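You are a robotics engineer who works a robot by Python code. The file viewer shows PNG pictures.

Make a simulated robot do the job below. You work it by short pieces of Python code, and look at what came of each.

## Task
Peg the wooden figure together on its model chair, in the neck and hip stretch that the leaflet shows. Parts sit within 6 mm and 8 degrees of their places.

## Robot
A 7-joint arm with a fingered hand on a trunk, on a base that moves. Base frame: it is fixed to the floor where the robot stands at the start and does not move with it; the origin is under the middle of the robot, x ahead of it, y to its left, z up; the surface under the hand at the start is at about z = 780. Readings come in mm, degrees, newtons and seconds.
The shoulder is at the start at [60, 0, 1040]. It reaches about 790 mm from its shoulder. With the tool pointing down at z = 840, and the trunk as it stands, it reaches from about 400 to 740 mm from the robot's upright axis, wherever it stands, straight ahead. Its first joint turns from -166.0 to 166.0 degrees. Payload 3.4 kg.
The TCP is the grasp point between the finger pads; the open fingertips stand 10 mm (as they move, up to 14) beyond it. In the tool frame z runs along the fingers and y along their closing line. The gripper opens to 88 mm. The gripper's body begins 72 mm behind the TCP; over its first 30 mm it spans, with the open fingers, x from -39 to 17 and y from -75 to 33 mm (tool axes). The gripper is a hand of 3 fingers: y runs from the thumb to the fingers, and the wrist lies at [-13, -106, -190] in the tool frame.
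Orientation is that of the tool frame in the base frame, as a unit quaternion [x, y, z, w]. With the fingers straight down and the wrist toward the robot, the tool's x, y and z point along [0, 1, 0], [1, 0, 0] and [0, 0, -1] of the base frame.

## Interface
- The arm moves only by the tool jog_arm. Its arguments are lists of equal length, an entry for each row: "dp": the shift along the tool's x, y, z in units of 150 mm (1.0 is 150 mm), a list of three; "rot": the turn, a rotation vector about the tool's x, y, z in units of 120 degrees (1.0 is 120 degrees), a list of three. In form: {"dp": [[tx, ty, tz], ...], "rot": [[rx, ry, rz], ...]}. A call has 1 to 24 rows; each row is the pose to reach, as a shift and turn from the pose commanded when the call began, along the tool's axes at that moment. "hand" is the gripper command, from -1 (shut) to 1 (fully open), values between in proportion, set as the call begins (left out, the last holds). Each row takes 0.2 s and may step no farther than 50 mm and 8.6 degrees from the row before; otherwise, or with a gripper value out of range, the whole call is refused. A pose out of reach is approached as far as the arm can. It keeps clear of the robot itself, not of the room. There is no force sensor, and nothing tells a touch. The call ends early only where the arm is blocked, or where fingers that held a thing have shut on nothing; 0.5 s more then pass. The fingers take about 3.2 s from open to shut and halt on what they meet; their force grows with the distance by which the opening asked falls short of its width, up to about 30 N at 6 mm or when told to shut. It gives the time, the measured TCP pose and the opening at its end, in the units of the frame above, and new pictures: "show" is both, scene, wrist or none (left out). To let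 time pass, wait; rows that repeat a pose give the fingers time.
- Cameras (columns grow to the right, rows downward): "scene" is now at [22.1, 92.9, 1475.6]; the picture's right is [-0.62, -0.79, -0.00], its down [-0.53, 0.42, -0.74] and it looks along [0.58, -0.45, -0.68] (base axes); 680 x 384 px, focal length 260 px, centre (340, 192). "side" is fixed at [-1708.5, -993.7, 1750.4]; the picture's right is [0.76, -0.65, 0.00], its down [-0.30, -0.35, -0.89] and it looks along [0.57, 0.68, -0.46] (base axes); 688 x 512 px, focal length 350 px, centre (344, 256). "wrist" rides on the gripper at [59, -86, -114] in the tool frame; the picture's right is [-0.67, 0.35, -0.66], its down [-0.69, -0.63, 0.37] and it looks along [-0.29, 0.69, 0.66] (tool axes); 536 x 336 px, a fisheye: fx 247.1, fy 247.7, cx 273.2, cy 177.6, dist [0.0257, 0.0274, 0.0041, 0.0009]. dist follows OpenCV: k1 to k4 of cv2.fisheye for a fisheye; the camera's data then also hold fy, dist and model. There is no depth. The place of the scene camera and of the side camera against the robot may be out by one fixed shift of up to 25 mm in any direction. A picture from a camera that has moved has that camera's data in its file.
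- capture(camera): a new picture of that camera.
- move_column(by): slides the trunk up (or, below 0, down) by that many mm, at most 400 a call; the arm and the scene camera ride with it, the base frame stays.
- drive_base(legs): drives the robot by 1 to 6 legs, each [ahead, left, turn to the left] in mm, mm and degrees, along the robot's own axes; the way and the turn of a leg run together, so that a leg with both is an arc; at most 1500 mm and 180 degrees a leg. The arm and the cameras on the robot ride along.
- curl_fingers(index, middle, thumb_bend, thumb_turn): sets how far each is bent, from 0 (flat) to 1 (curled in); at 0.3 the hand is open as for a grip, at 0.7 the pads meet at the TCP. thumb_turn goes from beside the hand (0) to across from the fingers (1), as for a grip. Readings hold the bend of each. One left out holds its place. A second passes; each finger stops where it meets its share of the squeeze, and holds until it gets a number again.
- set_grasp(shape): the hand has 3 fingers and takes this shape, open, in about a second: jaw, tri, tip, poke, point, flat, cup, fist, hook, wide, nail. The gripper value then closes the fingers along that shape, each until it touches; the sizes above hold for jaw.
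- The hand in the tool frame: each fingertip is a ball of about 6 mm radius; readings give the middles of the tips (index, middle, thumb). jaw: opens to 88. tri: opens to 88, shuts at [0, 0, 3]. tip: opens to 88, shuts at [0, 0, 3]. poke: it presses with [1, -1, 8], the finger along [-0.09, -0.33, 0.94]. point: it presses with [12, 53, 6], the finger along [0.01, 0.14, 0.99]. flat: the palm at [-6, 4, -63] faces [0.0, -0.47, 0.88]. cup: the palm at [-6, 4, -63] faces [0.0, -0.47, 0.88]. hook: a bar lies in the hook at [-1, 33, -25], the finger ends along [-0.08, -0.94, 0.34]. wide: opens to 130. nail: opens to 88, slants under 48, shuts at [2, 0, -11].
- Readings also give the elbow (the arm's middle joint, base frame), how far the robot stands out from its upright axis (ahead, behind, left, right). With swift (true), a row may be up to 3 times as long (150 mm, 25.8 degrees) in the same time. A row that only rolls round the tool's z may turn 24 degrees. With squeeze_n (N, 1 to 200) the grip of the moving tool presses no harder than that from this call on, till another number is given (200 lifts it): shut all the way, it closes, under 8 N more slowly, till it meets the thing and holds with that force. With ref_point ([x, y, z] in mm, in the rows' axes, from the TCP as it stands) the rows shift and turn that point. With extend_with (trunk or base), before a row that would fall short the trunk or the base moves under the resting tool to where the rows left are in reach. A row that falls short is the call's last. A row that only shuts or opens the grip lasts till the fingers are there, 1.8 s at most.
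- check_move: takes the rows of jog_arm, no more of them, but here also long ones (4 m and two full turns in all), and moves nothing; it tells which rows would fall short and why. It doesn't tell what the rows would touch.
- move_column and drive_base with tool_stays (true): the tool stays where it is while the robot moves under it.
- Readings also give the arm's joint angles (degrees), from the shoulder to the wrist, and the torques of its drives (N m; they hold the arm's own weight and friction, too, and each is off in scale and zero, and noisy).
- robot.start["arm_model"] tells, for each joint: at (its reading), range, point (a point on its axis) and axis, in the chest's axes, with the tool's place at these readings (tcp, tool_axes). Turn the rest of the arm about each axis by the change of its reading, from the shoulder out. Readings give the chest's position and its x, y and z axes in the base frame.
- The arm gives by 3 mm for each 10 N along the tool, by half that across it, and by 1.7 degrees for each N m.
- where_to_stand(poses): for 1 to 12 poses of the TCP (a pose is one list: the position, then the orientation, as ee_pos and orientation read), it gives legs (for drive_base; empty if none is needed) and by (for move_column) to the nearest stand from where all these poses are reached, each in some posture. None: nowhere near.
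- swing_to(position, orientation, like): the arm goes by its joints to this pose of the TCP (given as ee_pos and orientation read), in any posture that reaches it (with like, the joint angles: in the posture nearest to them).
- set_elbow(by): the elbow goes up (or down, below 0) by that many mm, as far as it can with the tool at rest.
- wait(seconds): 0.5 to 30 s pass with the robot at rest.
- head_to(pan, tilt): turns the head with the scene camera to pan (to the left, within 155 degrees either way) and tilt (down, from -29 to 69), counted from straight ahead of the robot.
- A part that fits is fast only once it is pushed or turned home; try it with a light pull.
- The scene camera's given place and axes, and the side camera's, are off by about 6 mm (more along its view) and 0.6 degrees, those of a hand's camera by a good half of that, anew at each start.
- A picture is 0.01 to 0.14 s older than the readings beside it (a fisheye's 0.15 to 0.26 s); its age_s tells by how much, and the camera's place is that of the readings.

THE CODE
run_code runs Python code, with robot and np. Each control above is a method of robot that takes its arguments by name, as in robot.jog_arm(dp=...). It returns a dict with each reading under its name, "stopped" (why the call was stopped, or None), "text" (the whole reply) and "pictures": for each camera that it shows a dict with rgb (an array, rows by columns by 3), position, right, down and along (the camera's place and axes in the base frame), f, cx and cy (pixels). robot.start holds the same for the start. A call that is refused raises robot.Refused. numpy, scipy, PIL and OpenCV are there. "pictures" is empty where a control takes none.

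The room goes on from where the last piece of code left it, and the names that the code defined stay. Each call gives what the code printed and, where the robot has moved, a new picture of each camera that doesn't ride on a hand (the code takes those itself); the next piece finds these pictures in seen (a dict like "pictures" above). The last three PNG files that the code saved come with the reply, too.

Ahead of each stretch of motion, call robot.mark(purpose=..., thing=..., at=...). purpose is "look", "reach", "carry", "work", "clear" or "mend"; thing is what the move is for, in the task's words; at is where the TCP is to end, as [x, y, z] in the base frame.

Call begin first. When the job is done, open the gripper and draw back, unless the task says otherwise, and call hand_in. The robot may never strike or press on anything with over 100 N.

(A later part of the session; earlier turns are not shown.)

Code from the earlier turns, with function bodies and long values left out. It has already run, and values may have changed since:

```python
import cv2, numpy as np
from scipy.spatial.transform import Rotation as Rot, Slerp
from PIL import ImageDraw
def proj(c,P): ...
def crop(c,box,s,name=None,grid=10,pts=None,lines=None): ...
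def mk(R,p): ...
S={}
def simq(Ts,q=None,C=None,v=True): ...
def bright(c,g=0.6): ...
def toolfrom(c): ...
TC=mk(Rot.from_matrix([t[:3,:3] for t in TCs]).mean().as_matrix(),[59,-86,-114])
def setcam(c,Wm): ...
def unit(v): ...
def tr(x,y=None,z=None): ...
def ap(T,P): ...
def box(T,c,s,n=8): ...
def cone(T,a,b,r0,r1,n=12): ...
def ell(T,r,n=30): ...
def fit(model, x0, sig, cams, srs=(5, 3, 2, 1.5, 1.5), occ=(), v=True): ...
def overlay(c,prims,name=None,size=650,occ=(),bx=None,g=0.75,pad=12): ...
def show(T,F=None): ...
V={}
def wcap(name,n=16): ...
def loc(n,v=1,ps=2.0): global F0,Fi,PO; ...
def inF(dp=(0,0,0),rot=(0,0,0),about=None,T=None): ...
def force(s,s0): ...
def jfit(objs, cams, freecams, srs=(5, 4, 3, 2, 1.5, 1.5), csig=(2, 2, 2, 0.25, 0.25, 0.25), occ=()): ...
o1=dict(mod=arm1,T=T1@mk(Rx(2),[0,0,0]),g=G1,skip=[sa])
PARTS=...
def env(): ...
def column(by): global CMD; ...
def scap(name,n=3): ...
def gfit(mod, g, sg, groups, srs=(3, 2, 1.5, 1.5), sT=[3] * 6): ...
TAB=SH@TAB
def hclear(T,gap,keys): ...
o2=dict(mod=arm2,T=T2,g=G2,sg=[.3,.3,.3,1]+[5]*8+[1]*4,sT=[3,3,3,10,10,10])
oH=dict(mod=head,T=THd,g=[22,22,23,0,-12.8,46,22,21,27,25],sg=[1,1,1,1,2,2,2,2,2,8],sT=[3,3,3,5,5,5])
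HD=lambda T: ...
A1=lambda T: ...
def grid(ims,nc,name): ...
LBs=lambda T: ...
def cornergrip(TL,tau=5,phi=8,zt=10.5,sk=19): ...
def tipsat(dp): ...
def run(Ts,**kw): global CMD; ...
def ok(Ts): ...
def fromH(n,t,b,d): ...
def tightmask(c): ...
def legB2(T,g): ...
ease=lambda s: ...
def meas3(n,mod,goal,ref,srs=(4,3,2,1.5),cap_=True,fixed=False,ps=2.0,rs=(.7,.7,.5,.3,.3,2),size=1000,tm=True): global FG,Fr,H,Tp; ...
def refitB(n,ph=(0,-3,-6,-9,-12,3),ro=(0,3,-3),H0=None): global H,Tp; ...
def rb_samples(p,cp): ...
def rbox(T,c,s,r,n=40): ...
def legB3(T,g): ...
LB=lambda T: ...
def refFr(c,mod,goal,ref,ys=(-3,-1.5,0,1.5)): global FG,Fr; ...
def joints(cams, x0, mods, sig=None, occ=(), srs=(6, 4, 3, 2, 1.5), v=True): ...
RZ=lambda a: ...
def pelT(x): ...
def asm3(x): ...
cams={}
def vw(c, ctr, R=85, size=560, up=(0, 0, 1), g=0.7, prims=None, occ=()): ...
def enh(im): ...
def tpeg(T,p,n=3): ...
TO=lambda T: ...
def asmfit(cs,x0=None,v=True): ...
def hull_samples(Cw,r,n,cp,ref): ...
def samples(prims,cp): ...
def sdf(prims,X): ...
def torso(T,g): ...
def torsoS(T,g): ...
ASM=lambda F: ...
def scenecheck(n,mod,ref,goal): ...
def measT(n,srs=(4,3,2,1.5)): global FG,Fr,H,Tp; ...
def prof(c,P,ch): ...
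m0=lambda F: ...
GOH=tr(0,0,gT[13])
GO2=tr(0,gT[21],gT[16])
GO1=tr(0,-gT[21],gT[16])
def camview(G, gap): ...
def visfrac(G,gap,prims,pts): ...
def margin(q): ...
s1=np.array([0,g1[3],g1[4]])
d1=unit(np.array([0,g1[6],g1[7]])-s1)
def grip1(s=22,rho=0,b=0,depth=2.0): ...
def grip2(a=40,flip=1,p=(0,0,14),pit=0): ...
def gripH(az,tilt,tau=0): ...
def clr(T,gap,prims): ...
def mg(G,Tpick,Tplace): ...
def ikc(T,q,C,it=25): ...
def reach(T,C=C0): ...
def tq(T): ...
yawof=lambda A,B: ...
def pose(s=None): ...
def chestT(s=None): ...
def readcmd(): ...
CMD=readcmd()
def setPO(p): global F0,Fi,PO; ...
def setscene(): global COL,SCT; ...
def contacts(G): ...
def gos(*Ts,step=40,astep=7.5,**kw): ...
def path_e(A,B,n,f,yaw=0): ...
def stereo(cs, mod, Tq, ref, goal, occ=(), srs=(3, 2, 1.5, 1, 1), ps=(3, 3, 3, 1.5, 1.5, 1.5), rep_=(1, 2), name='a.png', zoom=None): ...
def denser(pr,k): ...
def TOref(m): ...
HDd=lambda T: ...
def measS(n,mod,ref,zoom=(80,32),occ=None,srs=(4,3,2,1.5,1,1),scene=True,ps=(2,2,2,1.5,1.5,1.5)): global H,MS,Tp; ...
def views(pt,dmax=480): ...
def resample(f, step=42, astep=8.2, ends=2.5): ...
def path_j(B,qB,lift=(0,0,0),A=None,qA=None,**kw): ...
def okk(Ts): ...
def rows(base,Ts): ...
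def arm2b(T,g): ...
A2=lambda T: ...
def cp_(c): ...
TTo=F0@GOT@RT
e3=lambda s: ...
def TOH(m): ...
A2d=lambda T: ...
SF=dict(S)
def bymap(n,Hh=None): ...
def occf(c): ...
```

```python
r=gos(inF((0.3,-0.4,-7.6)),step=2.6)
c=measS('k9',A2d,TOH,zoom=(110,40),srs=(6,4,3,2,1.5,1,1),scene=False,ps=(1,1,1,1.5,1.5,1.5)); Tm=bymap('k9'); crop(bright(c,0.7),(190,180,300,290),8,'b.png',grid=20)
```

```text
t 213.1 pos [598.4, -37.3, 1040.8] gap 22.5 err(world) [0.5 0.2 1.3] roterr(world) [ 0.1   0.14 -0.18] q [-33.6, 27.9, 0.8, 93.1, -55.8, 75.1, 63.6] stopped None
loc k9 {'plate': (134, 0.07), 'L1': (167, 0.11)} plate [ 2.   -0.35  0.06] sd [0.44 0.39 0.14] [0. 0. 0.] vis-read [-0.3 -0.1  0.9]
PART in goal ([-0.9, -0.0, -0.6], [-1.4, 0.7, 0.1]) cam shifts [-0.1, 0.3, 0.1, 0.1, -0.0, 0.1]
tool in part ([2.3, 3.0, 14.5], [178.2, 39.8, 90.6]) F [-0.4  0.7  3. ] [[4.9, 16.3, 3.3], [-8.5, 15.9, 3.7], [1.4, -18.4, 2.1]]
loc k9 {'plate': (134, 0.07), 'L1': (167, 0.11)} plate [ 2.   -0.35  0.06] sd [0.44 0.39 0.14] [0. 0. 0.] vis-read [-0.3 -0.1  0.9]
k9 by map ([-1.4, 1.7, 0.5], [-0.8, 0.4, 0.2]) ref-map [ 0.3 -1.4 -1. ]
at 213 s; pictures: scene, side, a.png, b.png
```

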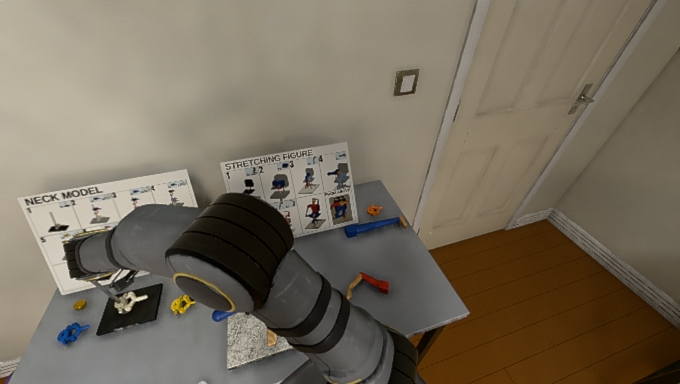

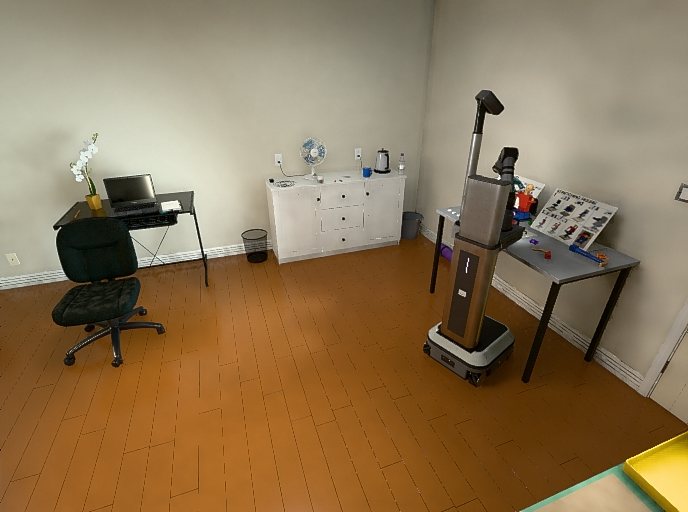

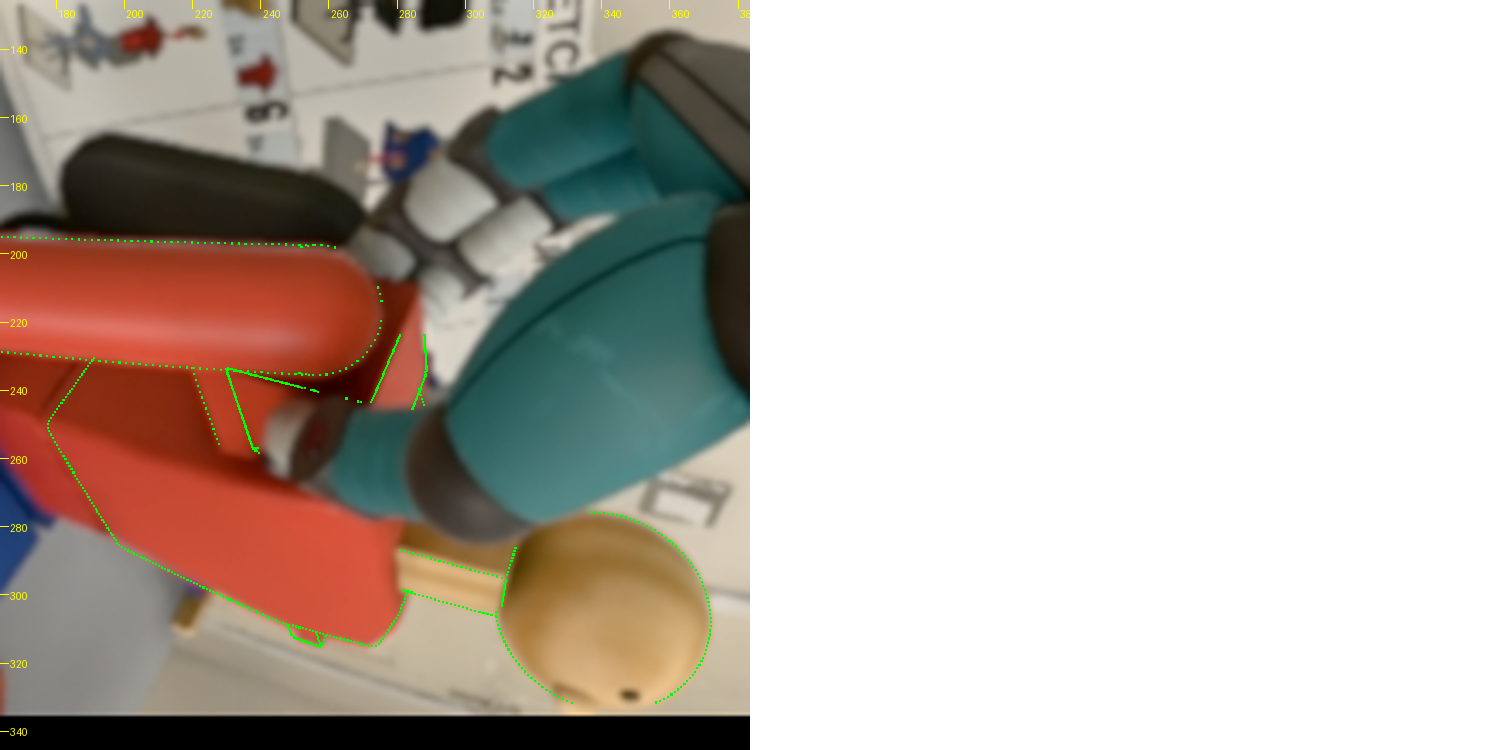

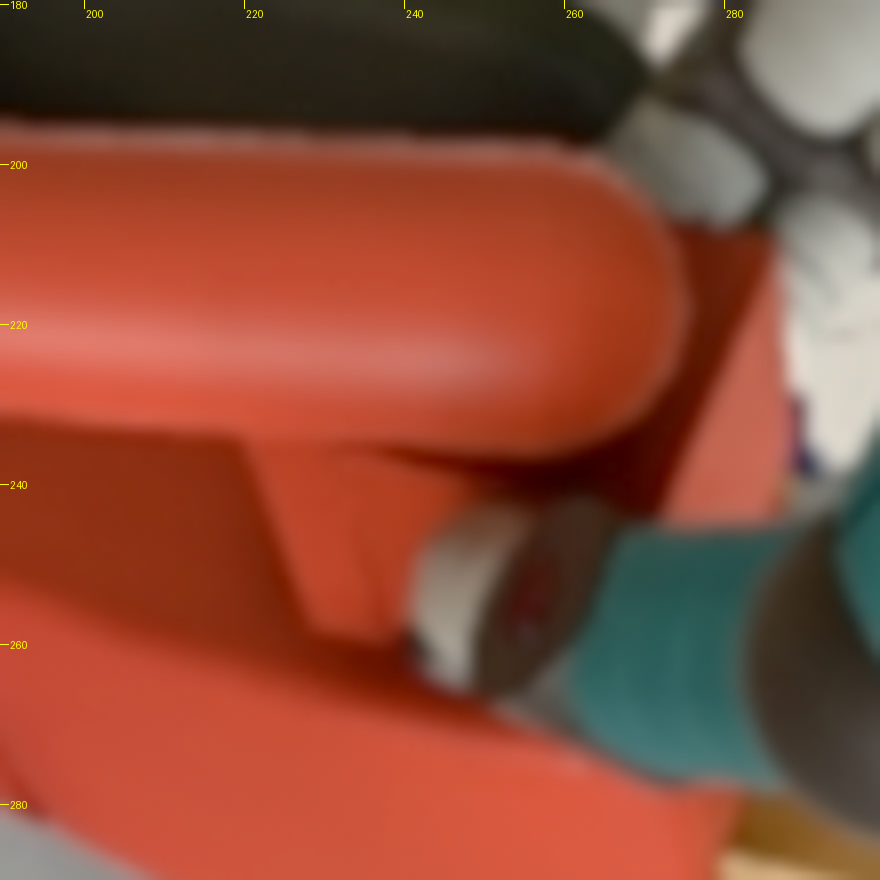

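```python
import inspect
print(show(CMD)); print(S.keys())
```

```text
([597.9, -37.5, 1039.5], [179.3, 40.4, 70.0])
dict_keys(['stopped', 'text', 't', 'ee_pos', 'orientation', 'finger_gap', 'shape', 'bend', 'fingertips', 'joint angles', 'joint torques', 'elbow', "joints allow a turn about the tool's z of", 'trunk travel left (down, up)', 'robot x, y, heading', 'stands out', 'chest position', 'chest axes', 'head pan, tilt', 'pictures'])
at 213 s; pictures: none, as the robot has not moved
```

```python
from PIL import Image
c=wcap('z1'); s=scap('z1',10)
Image.fromarray(c['rgb']).resize((1072,672),Image.LANCZOS).save('w.png')
Image.fromarray(s['rgb'].astype(np.uint8)).resize((1360,768),Image.LANCZOS).save('s.png')
print(force(S,SF), S['joint angles'], S['ee_pos'],S['head pan, tilt'])
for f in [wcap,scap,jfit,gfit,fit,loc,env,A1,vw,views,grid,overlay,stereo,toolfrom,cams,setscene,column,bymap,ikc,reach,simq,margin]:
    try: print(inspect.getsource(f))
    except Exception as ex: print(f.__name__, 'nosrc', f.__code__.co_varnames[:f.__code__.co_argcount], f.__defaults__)
```

```text
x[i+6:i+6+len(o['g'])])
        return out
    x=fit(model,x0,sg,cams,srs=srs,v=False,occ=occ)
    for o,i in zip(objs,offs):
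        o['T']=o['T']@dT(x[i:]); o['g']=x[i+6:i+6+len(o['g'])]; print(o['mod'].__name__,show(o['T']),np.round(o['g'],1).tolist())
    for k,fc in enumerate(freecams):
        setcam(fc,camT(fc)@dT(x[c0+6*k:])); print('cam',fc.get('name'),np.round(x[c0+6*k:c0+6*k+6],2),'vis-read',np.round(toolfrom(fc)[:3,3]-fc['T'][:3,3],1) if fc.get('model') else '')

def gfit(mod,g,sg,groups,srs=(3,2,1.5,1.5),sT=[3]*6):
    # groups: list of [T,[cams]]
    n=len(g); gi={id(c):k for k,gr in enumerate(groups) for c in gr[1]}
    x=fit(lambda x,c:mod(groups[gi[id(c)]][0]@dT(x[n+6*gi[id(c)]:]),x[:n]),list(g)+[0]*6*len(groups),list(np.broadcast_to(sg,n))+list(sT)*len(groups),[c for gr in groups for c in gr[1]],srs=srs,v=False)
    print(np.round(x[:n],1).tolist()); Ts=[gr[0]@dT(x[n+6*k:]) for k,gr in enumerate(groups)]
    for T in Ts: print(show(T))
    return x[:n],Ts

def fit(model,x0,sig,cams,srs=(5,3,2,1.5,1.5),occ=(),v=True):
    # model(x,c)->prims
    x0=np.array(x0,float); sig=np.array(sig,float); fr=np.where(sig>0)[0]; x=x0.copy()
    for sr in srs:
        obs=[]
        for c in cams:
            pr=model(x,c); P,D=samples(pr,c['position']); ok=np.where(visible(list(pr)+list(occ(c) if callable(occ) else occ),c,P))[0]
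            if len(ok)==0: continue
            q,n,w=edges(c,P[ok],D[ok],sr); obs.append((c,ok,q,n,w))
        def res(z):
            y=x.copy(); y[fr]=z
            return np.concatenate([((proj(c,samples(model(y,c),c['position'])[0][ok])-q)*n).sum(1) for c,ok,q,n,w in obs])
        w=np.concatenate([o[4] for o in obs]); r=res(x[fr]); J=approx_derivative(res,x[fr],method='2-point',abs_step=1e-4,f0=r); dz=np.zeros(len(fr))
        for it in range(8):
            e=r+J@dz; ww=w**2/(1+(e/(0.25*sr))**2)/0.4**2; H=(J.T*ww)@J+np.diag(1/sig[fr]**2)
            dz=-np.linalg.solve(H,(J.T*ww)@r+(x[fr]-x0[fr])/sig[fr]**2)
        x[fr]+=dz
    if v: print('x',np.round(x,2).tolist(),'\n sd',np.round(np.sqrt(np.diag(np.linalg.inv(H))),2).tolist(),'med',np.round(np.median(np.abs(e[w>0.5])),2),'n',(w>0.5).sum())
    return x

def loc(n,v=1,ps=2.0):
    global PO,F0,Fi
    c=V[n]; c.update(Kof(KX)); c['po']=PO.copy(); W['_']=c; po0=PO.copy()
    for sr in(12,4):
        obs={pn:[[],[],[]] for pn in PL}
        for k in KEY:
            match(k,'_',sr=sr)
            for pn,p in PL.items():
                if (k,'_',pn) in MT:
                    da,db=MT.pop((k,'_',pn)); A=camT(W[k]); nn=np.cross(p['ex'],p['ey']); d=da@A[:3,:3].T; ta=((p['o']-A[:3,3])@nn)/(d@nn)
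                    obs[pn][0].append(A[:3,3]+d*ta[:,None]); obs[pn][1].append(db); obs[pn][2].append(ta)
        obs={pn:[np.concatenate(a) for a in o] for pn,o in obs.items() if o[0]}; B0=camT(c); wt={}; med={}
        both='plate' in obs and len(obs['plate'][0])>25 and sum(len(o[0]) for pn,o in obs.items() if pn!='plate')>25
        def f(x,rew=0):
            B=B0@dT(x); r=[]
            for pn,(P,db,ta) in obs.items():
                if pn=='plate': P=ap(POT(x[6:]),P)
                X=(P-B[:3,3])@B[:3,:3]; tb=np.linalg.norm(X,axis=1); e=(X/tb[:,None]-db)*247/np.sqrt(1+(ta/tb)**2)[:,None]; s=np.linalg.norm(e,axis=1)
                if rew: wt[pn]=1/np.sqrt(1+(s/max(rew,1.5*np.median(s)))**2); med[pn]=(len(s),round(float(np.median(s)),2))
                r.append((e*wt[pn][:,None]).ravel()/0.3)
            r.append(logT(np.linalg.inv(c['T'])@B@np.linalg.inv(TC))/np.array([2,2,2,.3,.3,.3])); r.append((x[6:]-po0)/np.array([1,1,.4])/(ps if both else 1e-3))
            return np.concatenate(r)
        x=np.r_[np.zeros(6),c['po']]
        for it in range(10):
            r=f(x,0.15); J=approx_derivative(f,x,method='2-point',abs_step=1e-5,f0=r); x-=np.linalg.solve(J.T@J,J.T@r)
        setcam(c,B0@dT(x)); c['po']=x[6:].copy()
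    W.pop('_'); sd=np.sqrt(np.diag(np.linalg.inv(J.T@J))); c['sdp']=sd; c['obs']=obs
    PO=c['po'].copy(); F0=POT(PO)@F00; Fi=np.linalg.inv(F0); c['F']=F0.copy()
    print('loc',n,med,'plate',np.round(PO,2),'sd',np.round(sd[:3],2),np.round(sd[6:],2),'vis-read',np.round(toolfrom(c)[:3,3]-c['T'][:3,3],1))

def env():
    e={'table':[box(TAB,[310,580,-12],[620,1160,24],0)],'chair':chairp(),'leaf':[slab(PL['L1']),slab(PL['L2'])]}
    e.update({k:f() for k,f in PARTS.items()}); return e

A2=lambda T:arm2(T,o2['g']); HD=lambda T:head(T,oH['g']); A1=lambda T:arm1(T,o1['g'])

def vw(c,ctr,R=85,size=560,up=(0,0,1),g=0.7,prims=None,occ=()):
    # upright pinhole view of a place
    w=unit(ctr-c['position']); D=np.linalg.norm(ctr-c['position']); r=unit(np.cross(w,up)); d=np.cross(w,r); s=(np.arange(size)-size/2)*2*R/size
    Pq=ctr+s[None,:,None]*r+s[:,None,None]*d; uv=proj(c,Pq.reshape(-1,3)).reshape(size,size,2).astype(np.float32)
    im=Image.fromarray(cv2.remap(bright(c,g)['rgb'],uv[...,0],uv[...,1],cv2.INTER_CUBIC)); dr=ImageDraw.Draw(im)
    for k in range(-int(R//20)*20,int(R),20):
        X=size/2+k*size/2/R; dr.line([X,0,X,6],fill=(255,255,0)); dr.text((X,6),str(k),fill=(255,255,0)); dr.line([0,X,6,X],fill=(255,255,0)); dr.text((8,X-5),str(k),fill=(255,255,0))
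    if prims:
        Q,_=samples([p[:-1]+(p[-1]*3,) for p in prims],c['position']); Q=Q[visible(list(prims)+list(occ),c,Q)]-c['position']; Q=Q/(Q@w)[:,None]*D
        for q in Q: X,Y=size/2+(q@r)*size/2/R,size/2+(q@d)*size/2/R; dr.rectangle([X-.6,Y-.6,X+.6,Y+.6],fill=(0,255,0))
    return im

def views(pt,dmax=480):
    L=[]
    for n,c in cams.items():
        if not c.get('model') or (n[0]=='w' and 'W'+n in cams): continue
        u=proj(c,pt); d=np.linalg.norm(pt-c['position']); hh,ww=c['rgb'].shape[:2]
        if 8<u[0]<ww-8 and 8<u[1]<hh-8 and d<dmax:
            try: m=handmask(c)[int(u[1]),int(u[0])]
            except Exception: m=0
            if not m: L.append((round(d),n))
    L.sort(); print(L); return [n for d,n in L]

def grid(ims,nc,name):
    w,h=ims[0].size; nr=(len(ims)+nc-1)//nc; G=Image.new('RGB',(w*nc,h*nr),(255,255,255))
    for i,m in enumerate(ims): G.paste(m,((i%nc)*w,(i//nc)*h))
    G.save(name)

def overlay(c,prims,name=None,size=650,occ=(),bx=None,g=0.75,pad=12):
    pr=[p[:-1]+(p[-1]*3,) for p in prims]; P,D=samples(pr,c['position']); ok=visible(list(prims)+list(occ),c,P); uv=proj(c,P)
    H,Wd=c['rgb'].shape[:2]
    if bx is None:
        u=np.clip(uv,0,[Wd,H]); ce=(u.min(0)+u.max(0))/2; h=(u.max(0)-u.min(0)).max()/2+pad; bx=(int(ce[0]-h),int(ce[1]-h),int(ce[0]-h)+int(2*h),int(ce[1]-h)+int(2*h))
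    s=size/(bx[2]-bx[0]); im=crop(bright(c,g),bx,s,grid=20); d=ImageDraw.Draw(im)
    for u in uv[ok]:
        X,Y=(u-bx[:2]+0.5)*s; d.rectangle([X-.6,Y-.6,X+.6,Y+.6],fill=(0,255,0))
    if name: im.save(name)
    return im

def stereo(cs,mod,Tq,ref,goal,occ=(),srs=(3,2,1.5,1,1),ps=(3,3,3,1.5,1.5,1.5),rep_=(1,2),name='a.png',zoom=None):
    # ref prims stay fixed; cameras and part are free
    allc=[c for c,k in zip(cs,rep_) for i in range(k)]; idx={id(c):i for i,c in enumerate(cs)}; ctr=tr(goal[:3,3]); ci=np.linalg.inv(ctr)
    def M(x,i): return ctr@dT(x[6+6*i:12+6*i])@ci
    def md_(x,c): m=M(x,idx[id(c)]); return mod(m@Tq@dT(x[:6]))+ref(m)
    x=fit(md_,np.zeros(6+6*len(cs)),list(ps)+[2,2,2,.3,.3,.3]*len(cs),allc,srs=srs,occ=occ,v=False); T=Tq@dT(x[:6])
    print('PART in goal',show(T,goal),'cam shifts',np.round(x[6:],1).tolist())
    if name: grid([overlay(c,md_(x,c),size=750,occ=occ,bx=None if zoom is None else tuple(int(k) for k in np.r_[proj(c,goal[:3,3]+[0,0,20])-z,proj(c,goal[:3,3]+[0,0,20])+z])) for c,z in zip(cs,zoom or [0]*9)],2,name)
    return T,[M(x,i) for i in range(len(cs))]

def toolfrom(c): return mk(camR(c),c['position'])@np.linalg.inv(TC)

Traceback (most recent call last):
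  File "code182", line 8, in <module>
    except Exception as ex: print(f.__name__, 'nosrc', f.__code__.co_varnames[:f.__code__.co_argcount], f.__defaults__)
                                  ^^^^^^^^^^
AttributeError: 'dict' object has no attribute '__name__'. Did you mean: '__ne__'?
at 213 s; pictures: w.png, s.png
```

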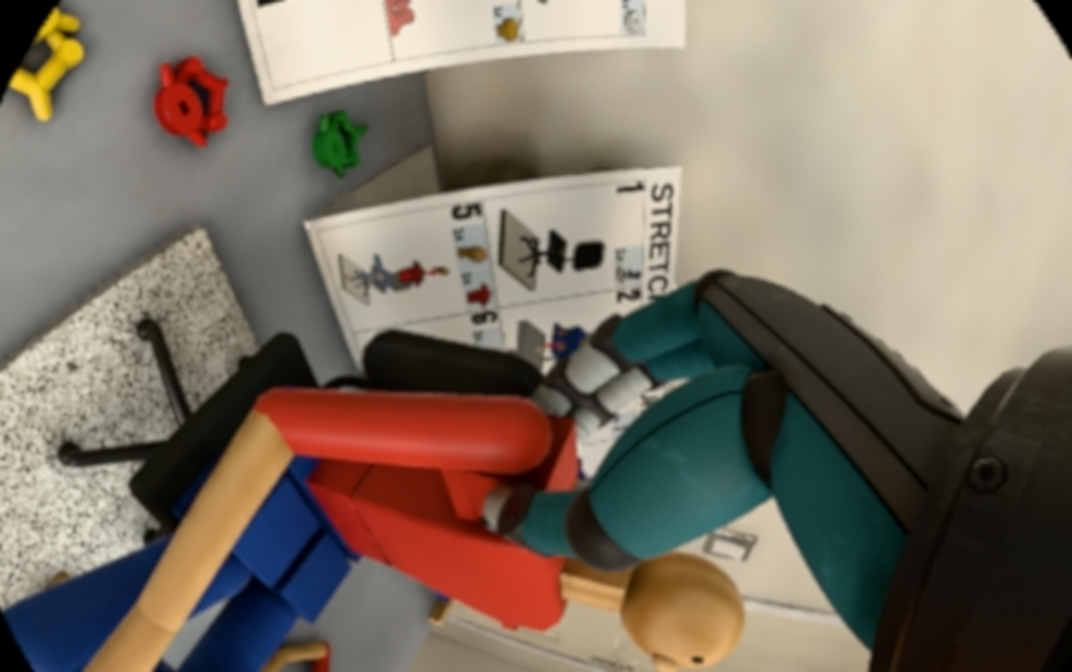

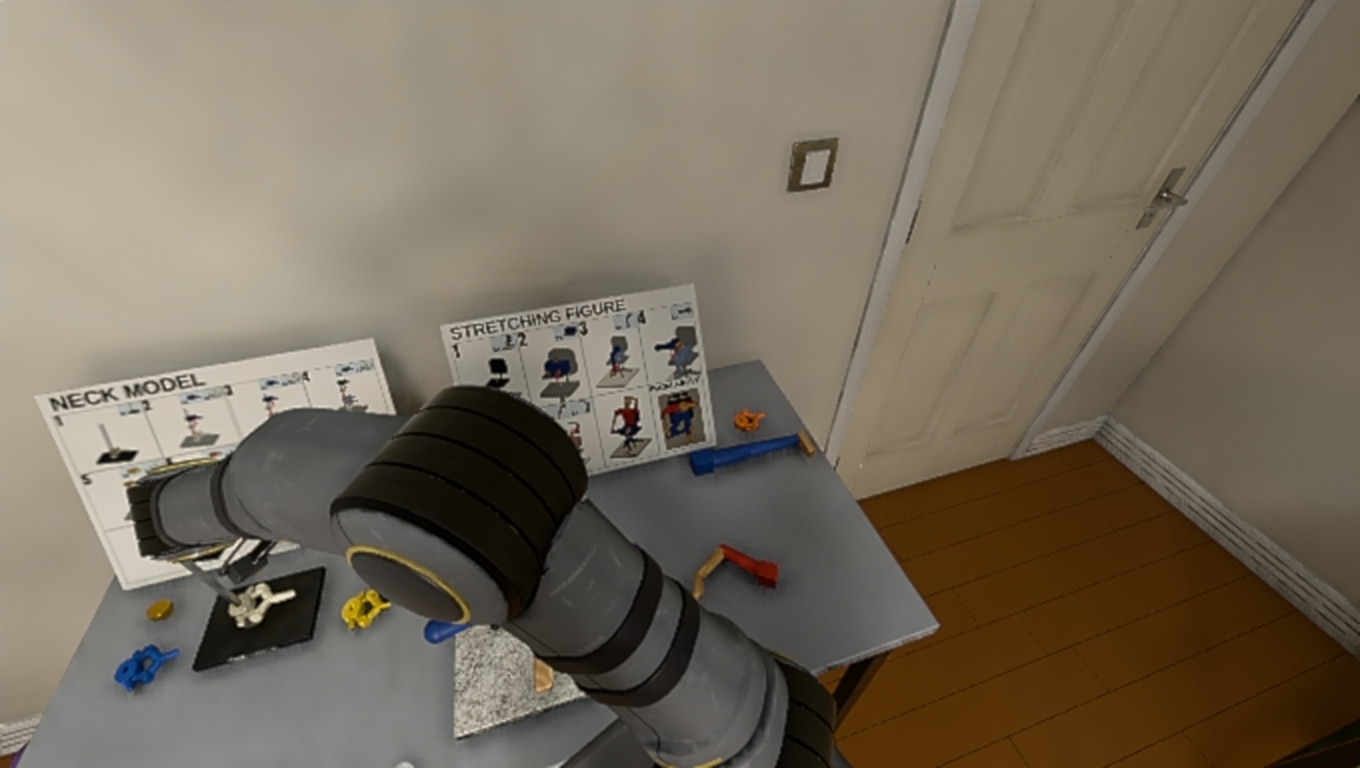

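```python
print(force(S,SF), S['joint angles'], S['ee_pos'],S['head pan, tilt'])
vs=views(ap(o1['T'],[0,-5,60]))
print(show(GO1),show(GO2),show(GOH),s1,d1)
```

```text
[-0.4  0.7  3. ] [-33.6, 27.9, 0.8, 93.1, -55.8, 75.1, 63.6] [598.4, -37.3, 1040.8] [-38.2, 42.7]
[(154, 'h4'), (155, 'h3'), (179, 'h2'), (199, 'rb2'), (210, 'a2'), (211, 'rb1'), (217, 'rb6'), (219, 'h5'), (222, 'h1'), (227, 'b2'), (228, 'b3'), (229, 'rb5'), (230, 'rb7'), (230, 'rb8'), (233, 'b4'), (233, 'b5'), (233, 'z1'), (241, 'rb4'), (241, 'rb9'), (243, 'rb9b'), (255, 'a5'), (264, 'b1'), (361, 'a1'), (361, 'wa'), (434, 'a6'), (435, 'g7'), (436, 'a7'), (443, 'g6'), (479, 'Ww0')]
([0.0, -55.3, 81.5], [0.0, 0.0, 0.0]) ([0.0, 55.3, 81.5], [0.0, 0.0, 0.0]) ([0.0, 0.0, 107.6], [0.0, 0.0, 0.0]) [ 0.    -5.043 27.391] [ 0.    -0.286  0.958]
at 213 s; pictures: none, as the robot has not moved
```

```python
ctr1=ap(o1['T'],[0,10,60])
ns=['h4','h3','h2','rb2','a2','rb1','rb6','h5','h1','b2','rb5','rb8']
grid([vw(cams[n],ctr1,R=85,size=480,prims=A1(o1['T'])) for n in ns],4,'a.png')
print([(n,np.round(cams[n]['position']).tolist()) for n in ns])
```

```text
[('h4', [393.0, -423.0, 934.0]), ('h3', [391.0, -422.0, 935.0]), ('h2', [392.0, -432.0, 957.0]), ('rb2', [313.0, -330.0, 976.0]), ('a2', [479.0, -268.0, 960.0]), ('rb1', [304.0, -339.0, 985.0]), ('rb6', [216.0, -417.0, 910.0]), ('h5', [393.0, -422.0, 1003.0]), ('h1', [390.0, -442.0, 1000.0]), ('b2', [182.0, -306.0, 869.0]), ('rb5', [245.0, -444.0, 949.0]), ('rb8', [207.0, -443.0, 906.0])]
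at 213 s; pictures: a.png
```

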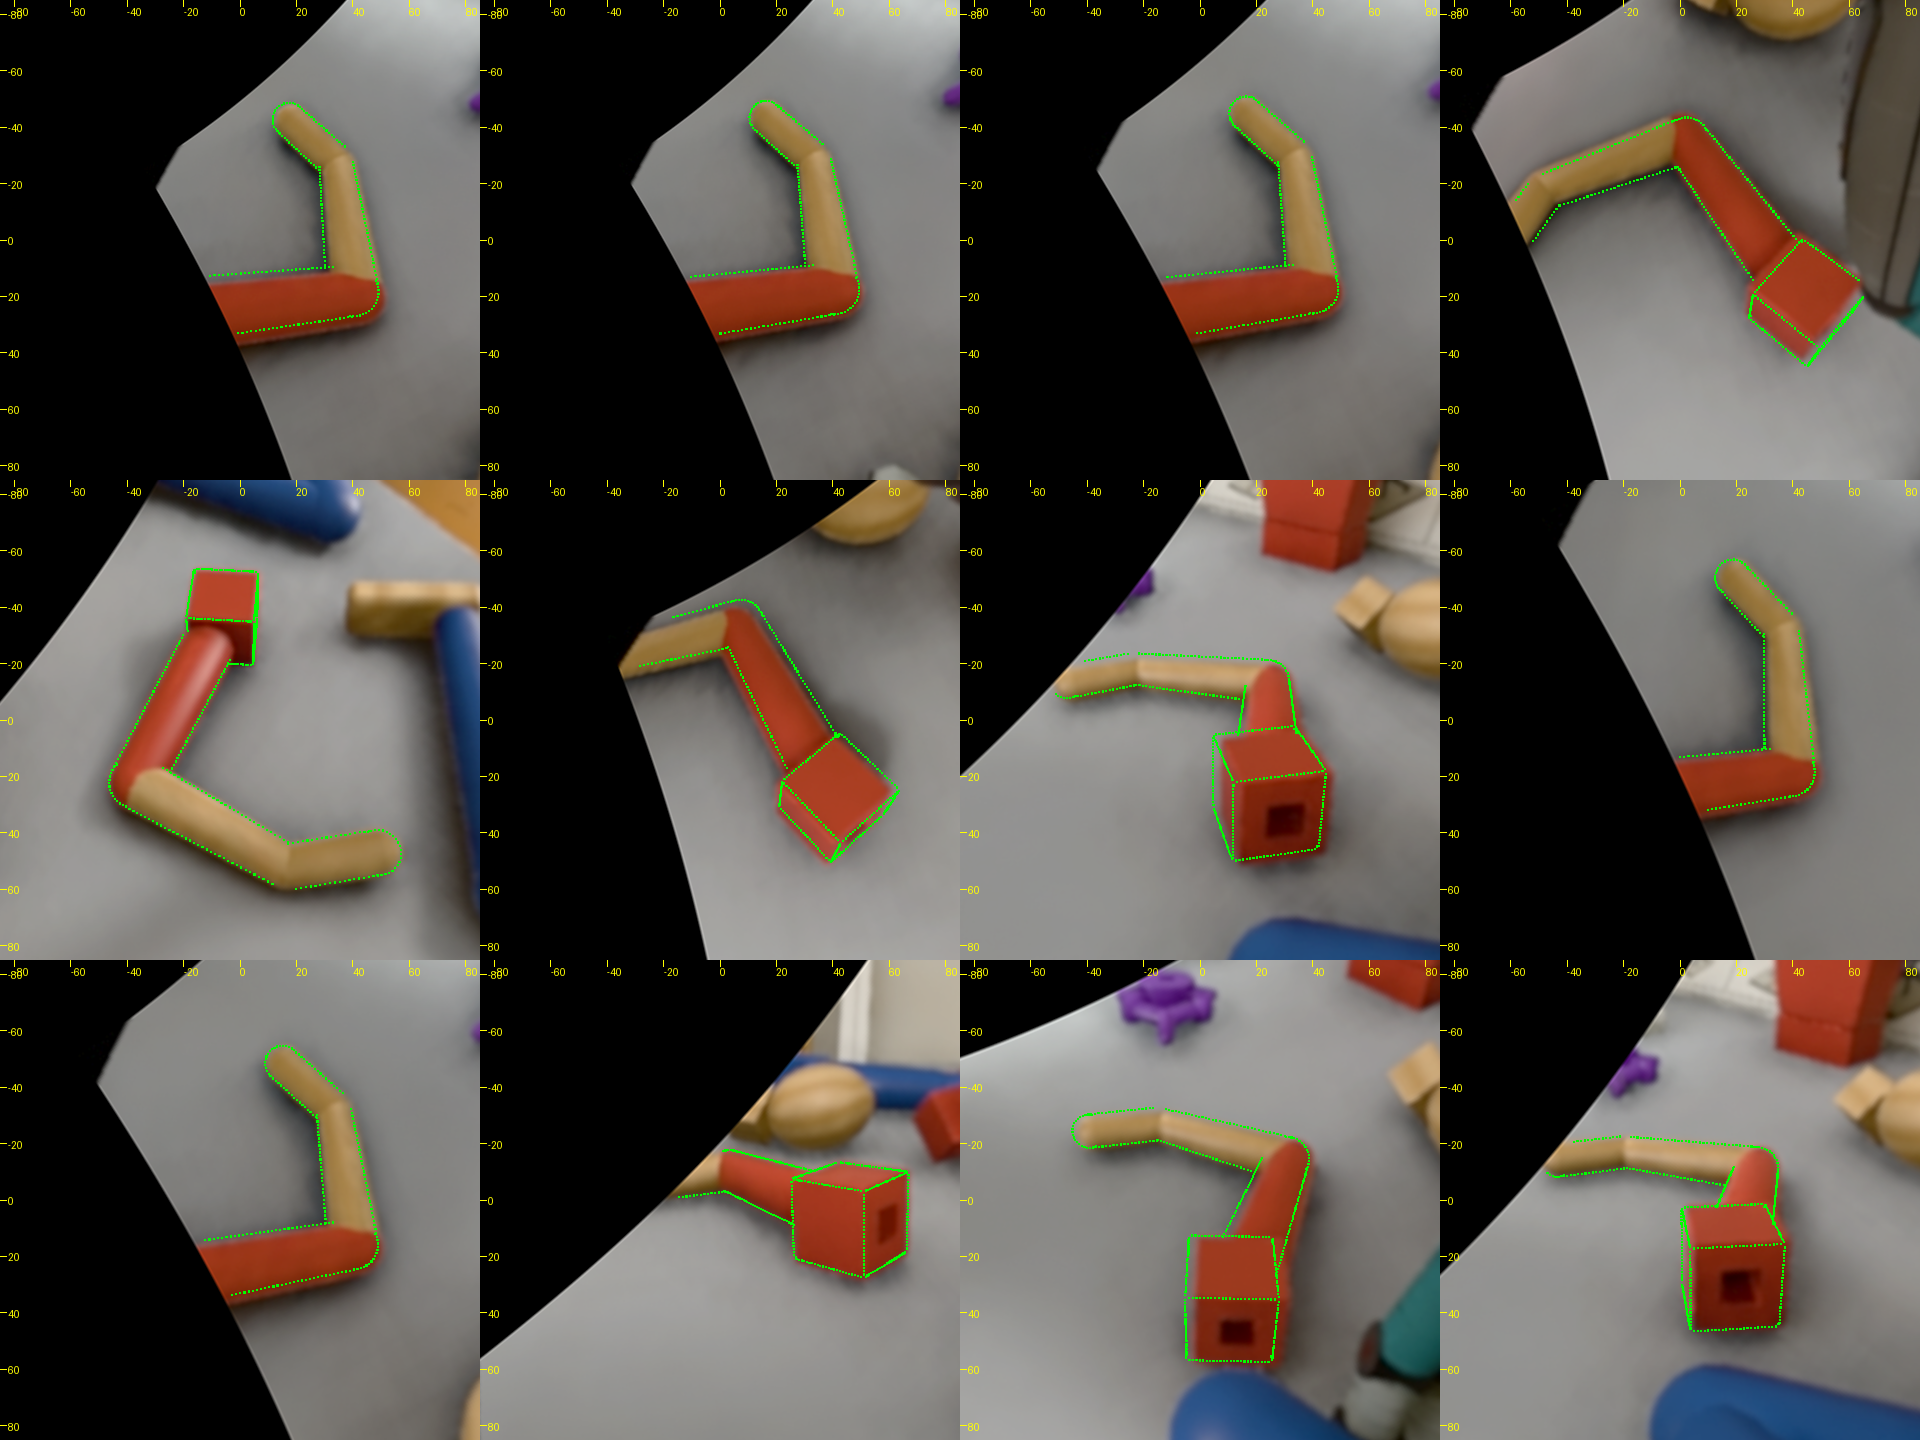

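```python
def arm1x(T,g):
    bx,by,bz,sy,sz,r0,ey,ez,r1,r2,wy,wz,r3,hy,hz,r4,sx,ex,wx,hx=g
    return [box(T,[0,0,bz/2],[bx,by,bz],8),cone(T,[sx,sy,sz],[ex,ey,ez],r0,r1,14),ell(T@tr(ex,ey,ez),[r1]*3,16),cone(T,[ex,ey,ez],[wx,wy,wz],r2,r3,12),cone(T,[wx,wy,wz],[hx,hy,hz],r4,r4,6),ell(T@tr(hx,hy,hz),[r4]*3,12),ell(T@tr(sx,sy,sz),[r0]*3,12)]
ns=['h4','h2','rb2','a2','rb1','rb6','h5','h1','b2','rb5','rb8','rb4','b3','rb9','a1','a5']
print(np.round(o2['g'],1))
g=np.r_[o1['g'],0,0,0,0]
groups=[[o1['T'].copy(),[cams[n]]] for n in ns]
for it,srs in enumerate([(5,4,3,2),(2,1.5,1.5,1)]):
    g,Ts=gfit(arm1x,g,[.7,.7,.7]+[2]*17,groups,srs=srs,sT=[2,2,2,.7,.7,.7])
    for gr,T in zip(groups,Ts): gr[0]=T
grid([vw(cams[n],ctr1,R=85,size=480,prims=arm1x(T,g)) for n,T in zip(ns,Ts)],4,'a.png')
```

```text
[  26.    24.8   25.4   -3.1   23.7   14.3  -30.8   34.9  -45.8 -117.
   20.9  -55.7   10.1    8.2    7.5    3.1]
[27.4, 25.4, 25.3, -6.2, 29.5, 10.4, -22.2, 86.8, 8.8, 8.5, 28.6, 111.0, 6.4, 56.8, 104.4, 6.7, 0.5, -0.5, -0.8, -1.2]
([338.4, -391.5, 801.7], [-176.8, 84.5, -142.8])
([337.6, -390.5, 801.4], [-176.1, 84.6, -142.2])
([339.9, -387.3, 798.8], [-176.0, 84.8, -141.7])
([337.6, -387.9, 798.6], [-168.7, 84.7, -134.5])
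([337.3, -386.9, 796.8], [-177.6, 83.6, -142.7])
([339.3, -389.7, 796.7], [178.8, 84.4, -146.8])
([338.7, -389.7, 801.2], [-174.7, 84.7, -140.6])
([337.7, -390.3, 801.3], [-176.0, 84.8, -142.1])
([338.0, -388.3, 798.7], [178.8, 84.5, -147.6])
([337.8, -390.5, 799.4], [171.0, 84.0, -154.7])
([337.8, -389.0, 799.6], [176.5, 84.3, -149.0])
([338.0, -387.9, 798.2], [177.2, 84.3, -148.8])
([338.1, -388.4, 798.9], [176.8, 84.5, -148.8])
([338.3, -389.8, 797.9], [176.6, 84.3, -149.1])
([336.5, -389.9, 797.0], [-174.5, 84.2, -140.9])
([339.8, -386.6, 800.6], [-178.1, 85.0, -142.9])
[27.4, 25.4, 25.3, -6.2, 29.4, 10.4, -22.1, 86.8, 8.9, 8.6, 28.6, 111.0, 6.4, 56.8, 104.3, 6.7, 0.6, -0.6, -0.9, -1.4]
([338.4, -391.6, 802.1], [-176.1, 84.2, -142.1])
([337.6, -390.5, 801.5], [-174.7, 84.5, -140.8])
([339.9, -387.2, 798.9], [-176.5, 84.7, -142.3])
([337.7, -387.8, 798.6], [-166.6, 84.7, -132.3])
([337.3, -386.8, 796.8], [-179.0, 83.4, -144.2])
([339.4, -389.7, 796.6], [178.1, 84.3, -147.6])
([338.7, -389.7, 801.6], [-172.5, 84.6, -138.5])
([337.6, -390.4, 801.8], [-173.8, 84.6, -140.0])
([338.1, -388.3, 798.6], [179.2, 84.3, -147.4])
([337.6, -390.6, 799.6], [169.8, 83.8, -155.9])
([337.9, -389.0, 799.6], [176.2, 84.1, -149.2])
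([338.3, -387.9, 798.0], [175.2, 84.1, -150.8])
([338.3, -388.4, 798.8], [176.7, 84.3, -149.0])
([338.4, -389.8, 797.8], [176.0, 84.1, -149.7])
([336.3, -390.3, 796.6], [-173.0, 84.0, -139.4])
([339.9, -386.5, 800.7], [-175.7, 84.9, -140.5])
at 213 s; pictures: a.png
```

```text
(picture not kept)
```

```python
g1x=g.copy(); T1s=dict(zip(ns,Ts))
def rectf(c,T,ax=(0,1),off=(0,0,0),R=18,size=540,gm=0.6):
    s=(np.arange(size)-size/2)*2*R/size; P=np.zeros((size,size,3))+off; P[...,ax[0]]+=s[None,:]; P[...,ax[1]]+=-s[:,None]
    uv=proj(c,ap(T,P.reshape(-1,3))).reshape(size,size,2).astype(np.float32)
    im=Image.fromarray(cv2.remap(bright(c,gm)['rgb'],uv[...,0],uv[...,1],cv2.INTER_CUBIC)); dr=ImageDraw.Draw(im)
    for a in range(-15,16,5):
        for b in range(-15,16,5):
            X,Y=size/2+a*size/2/R,size/2-b*size/2/R; dr.line([X-3,Y,X+3,Y],fill=(255,255,0)); dr.line([X,Y-3,X,Y+3],fill=(255,255,0))
    return im
grid([rectf(cams[n],T1s[n],ax=(1,0)) for n in ['rb6','rb8','rb5','b2']]+[rectf(cams[n],T1s[n],ax=(1,2),off=(-13.3,0,12.5)) for n in ['rb2','rb1']],3,'a.png')
```

```text
at 213 s; pictures: a.png
```

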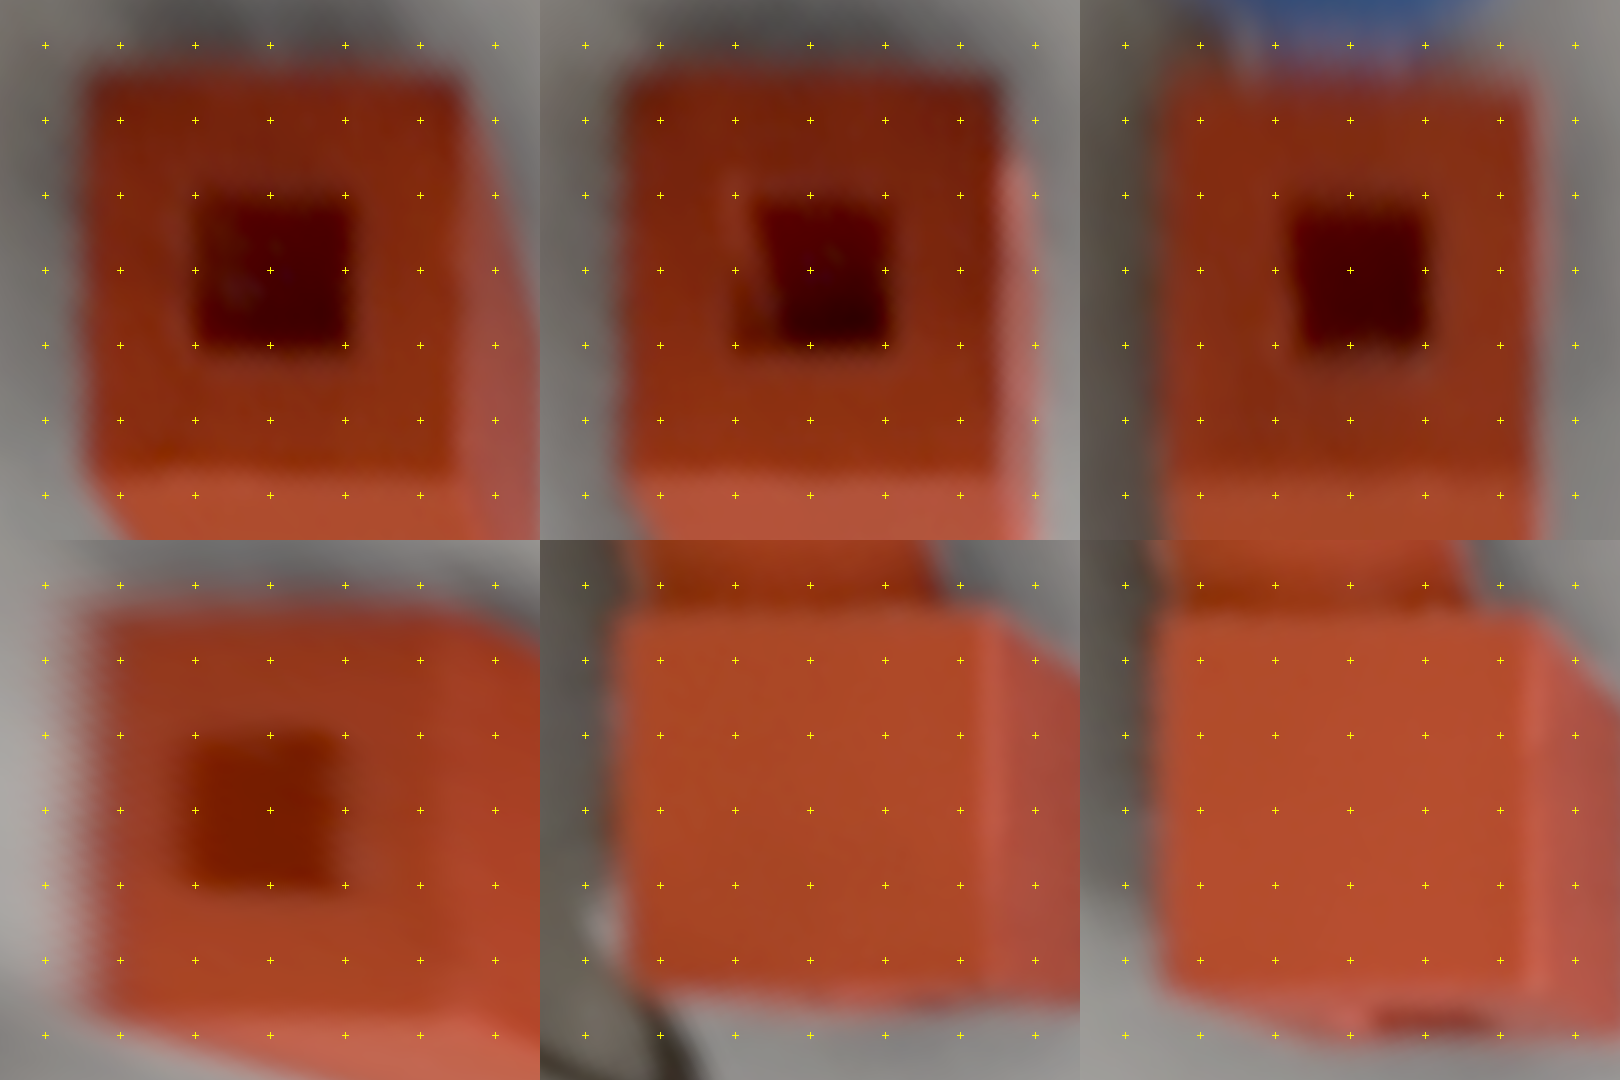

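```python
g1x[0]=26.6
A1=lambda T:arm1x(T,g1x)
sel=['a2','b2','rb5','rb8','rb4','b3','rb2','rb6']
o1['T']=mk(Rot.from_matrix([T1s[n][:3,:3] for n in sel]).mean().as_matrix(),np.mean([T1s[n][:3,3] for n in sel],0)); print(show(o1['T']),'table z',TAB[2,3], ap(np.linalg.inv(TAB),o1['T'][:3,3]))
s1=np.array([g1x[16],g1x[3],g1x[4]]); d1=unit(np.array([g1x[17],g1x[6],g1x[7]])-s1); s1=s1-2*d1
PARTS['arm2']=lambda:A2(TTo@GO2)
print(PARTS.keys(),oH['g'])
def simview(G,dz=18):
    c=dict(V['z1']); Tp_=TTo@GO1@tr(0,0,dz); setcam(c,Tp_@G@TC)
    im=Image.fromarray(c['rgb']).resize((1072,672),Image.LANCZOS); dr=ImageDraw.Draw(im)
    allp=A1(Tp_)+TO(TTo)+HD(TTo@GOH)
    for pr,col in[(A1(Tp_),(255,255,0)),(TO(TTo)+HD(TTo@GOH),(0,255,0))]:
        Q,_=samples([p[:-1]+(p[-1]*3,) for p in pr],c['position'])
        for u in proj(c,Q)*2: dr.rectangle([u[0]-.6,u[1]-.6,u[0]+.6,u[1]+.6],fill=col)
    return im.crop((250,272,850,672))
ims=[]
for s_,rho,b in[(22,5,-20),(30,5,-20),(38,5,-20),(22,5,-5),(30,5,-5),(38,5,-5),(22,15,-20),(30,15,-20),(38,15,-20)]:
    G=grip1(s_,rho,b,0); ims.append(simview(G)); print(s_,rho,b,hclear(TTo@GO1@G,20,['head','torso']),'|',hclear(TTo@GO1@G,32,['head','torso']),'|',hclear(TTo@GO1@tr(0,0,18)@G,20,['head']),'|',hclear(o1['T']@G,40,['table']))
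grid(ims,3,'a.png')
```

```text
([338.4, -388.6, 798.6], [178.7, 84.3, -147.1]) table z 781.5 [137.53  185.982  17.08 ]
dict_keys(['pelvis', 'base', 'legA', 'arm1', 'spare', 'legB', 'torso', 'head', 'arm2']) [ 20.908  21.805  23.905  -2.37  -11.758  46.692  22.348  20.629  26.819
  27.55 ]
22 5 -20 head:6(11) torso:18(1) | head:4(11) torso:23(1) | head:3(11) | table:0(0)
30 5 -20 head:6(11) torso:22(1) | head:3(11) torso:27(1) | head:5(11) | table:-1(0)
38 5 -20 head:7(11) torso:29(1) | head:4(11) torso:31(1) | head:8(11) | table:-1(0)
22 5 -5 head:7(11) torso:18(1) | head:5(11) torso:23(1) | head:2(11) | table:0(0)
30 5 -5 head:6(11) torso:22(1) | head:4(11) torso:27(1) | head:4(11) | table:0(0)
38 5 -5 head:7(11) torso:29(1) | head:4(11) torso:31(12) | head:6(11) | table:0(0)
22 15 -20 head:11(11) torso:18(1) | head:9(11) torso:23(1) | head:7(11) | table:-4(0)
30 15 -20 head:11(11) torso:22(1) | head:9(2) torso:27(1) | head:9(11) | table:-5(0)
38 15 -20 head:11(11) torso:29(1) | head:8(2) torso:31(1) | head:12(11) | table:-6(0)
at 213 s; pictures: a.png
```

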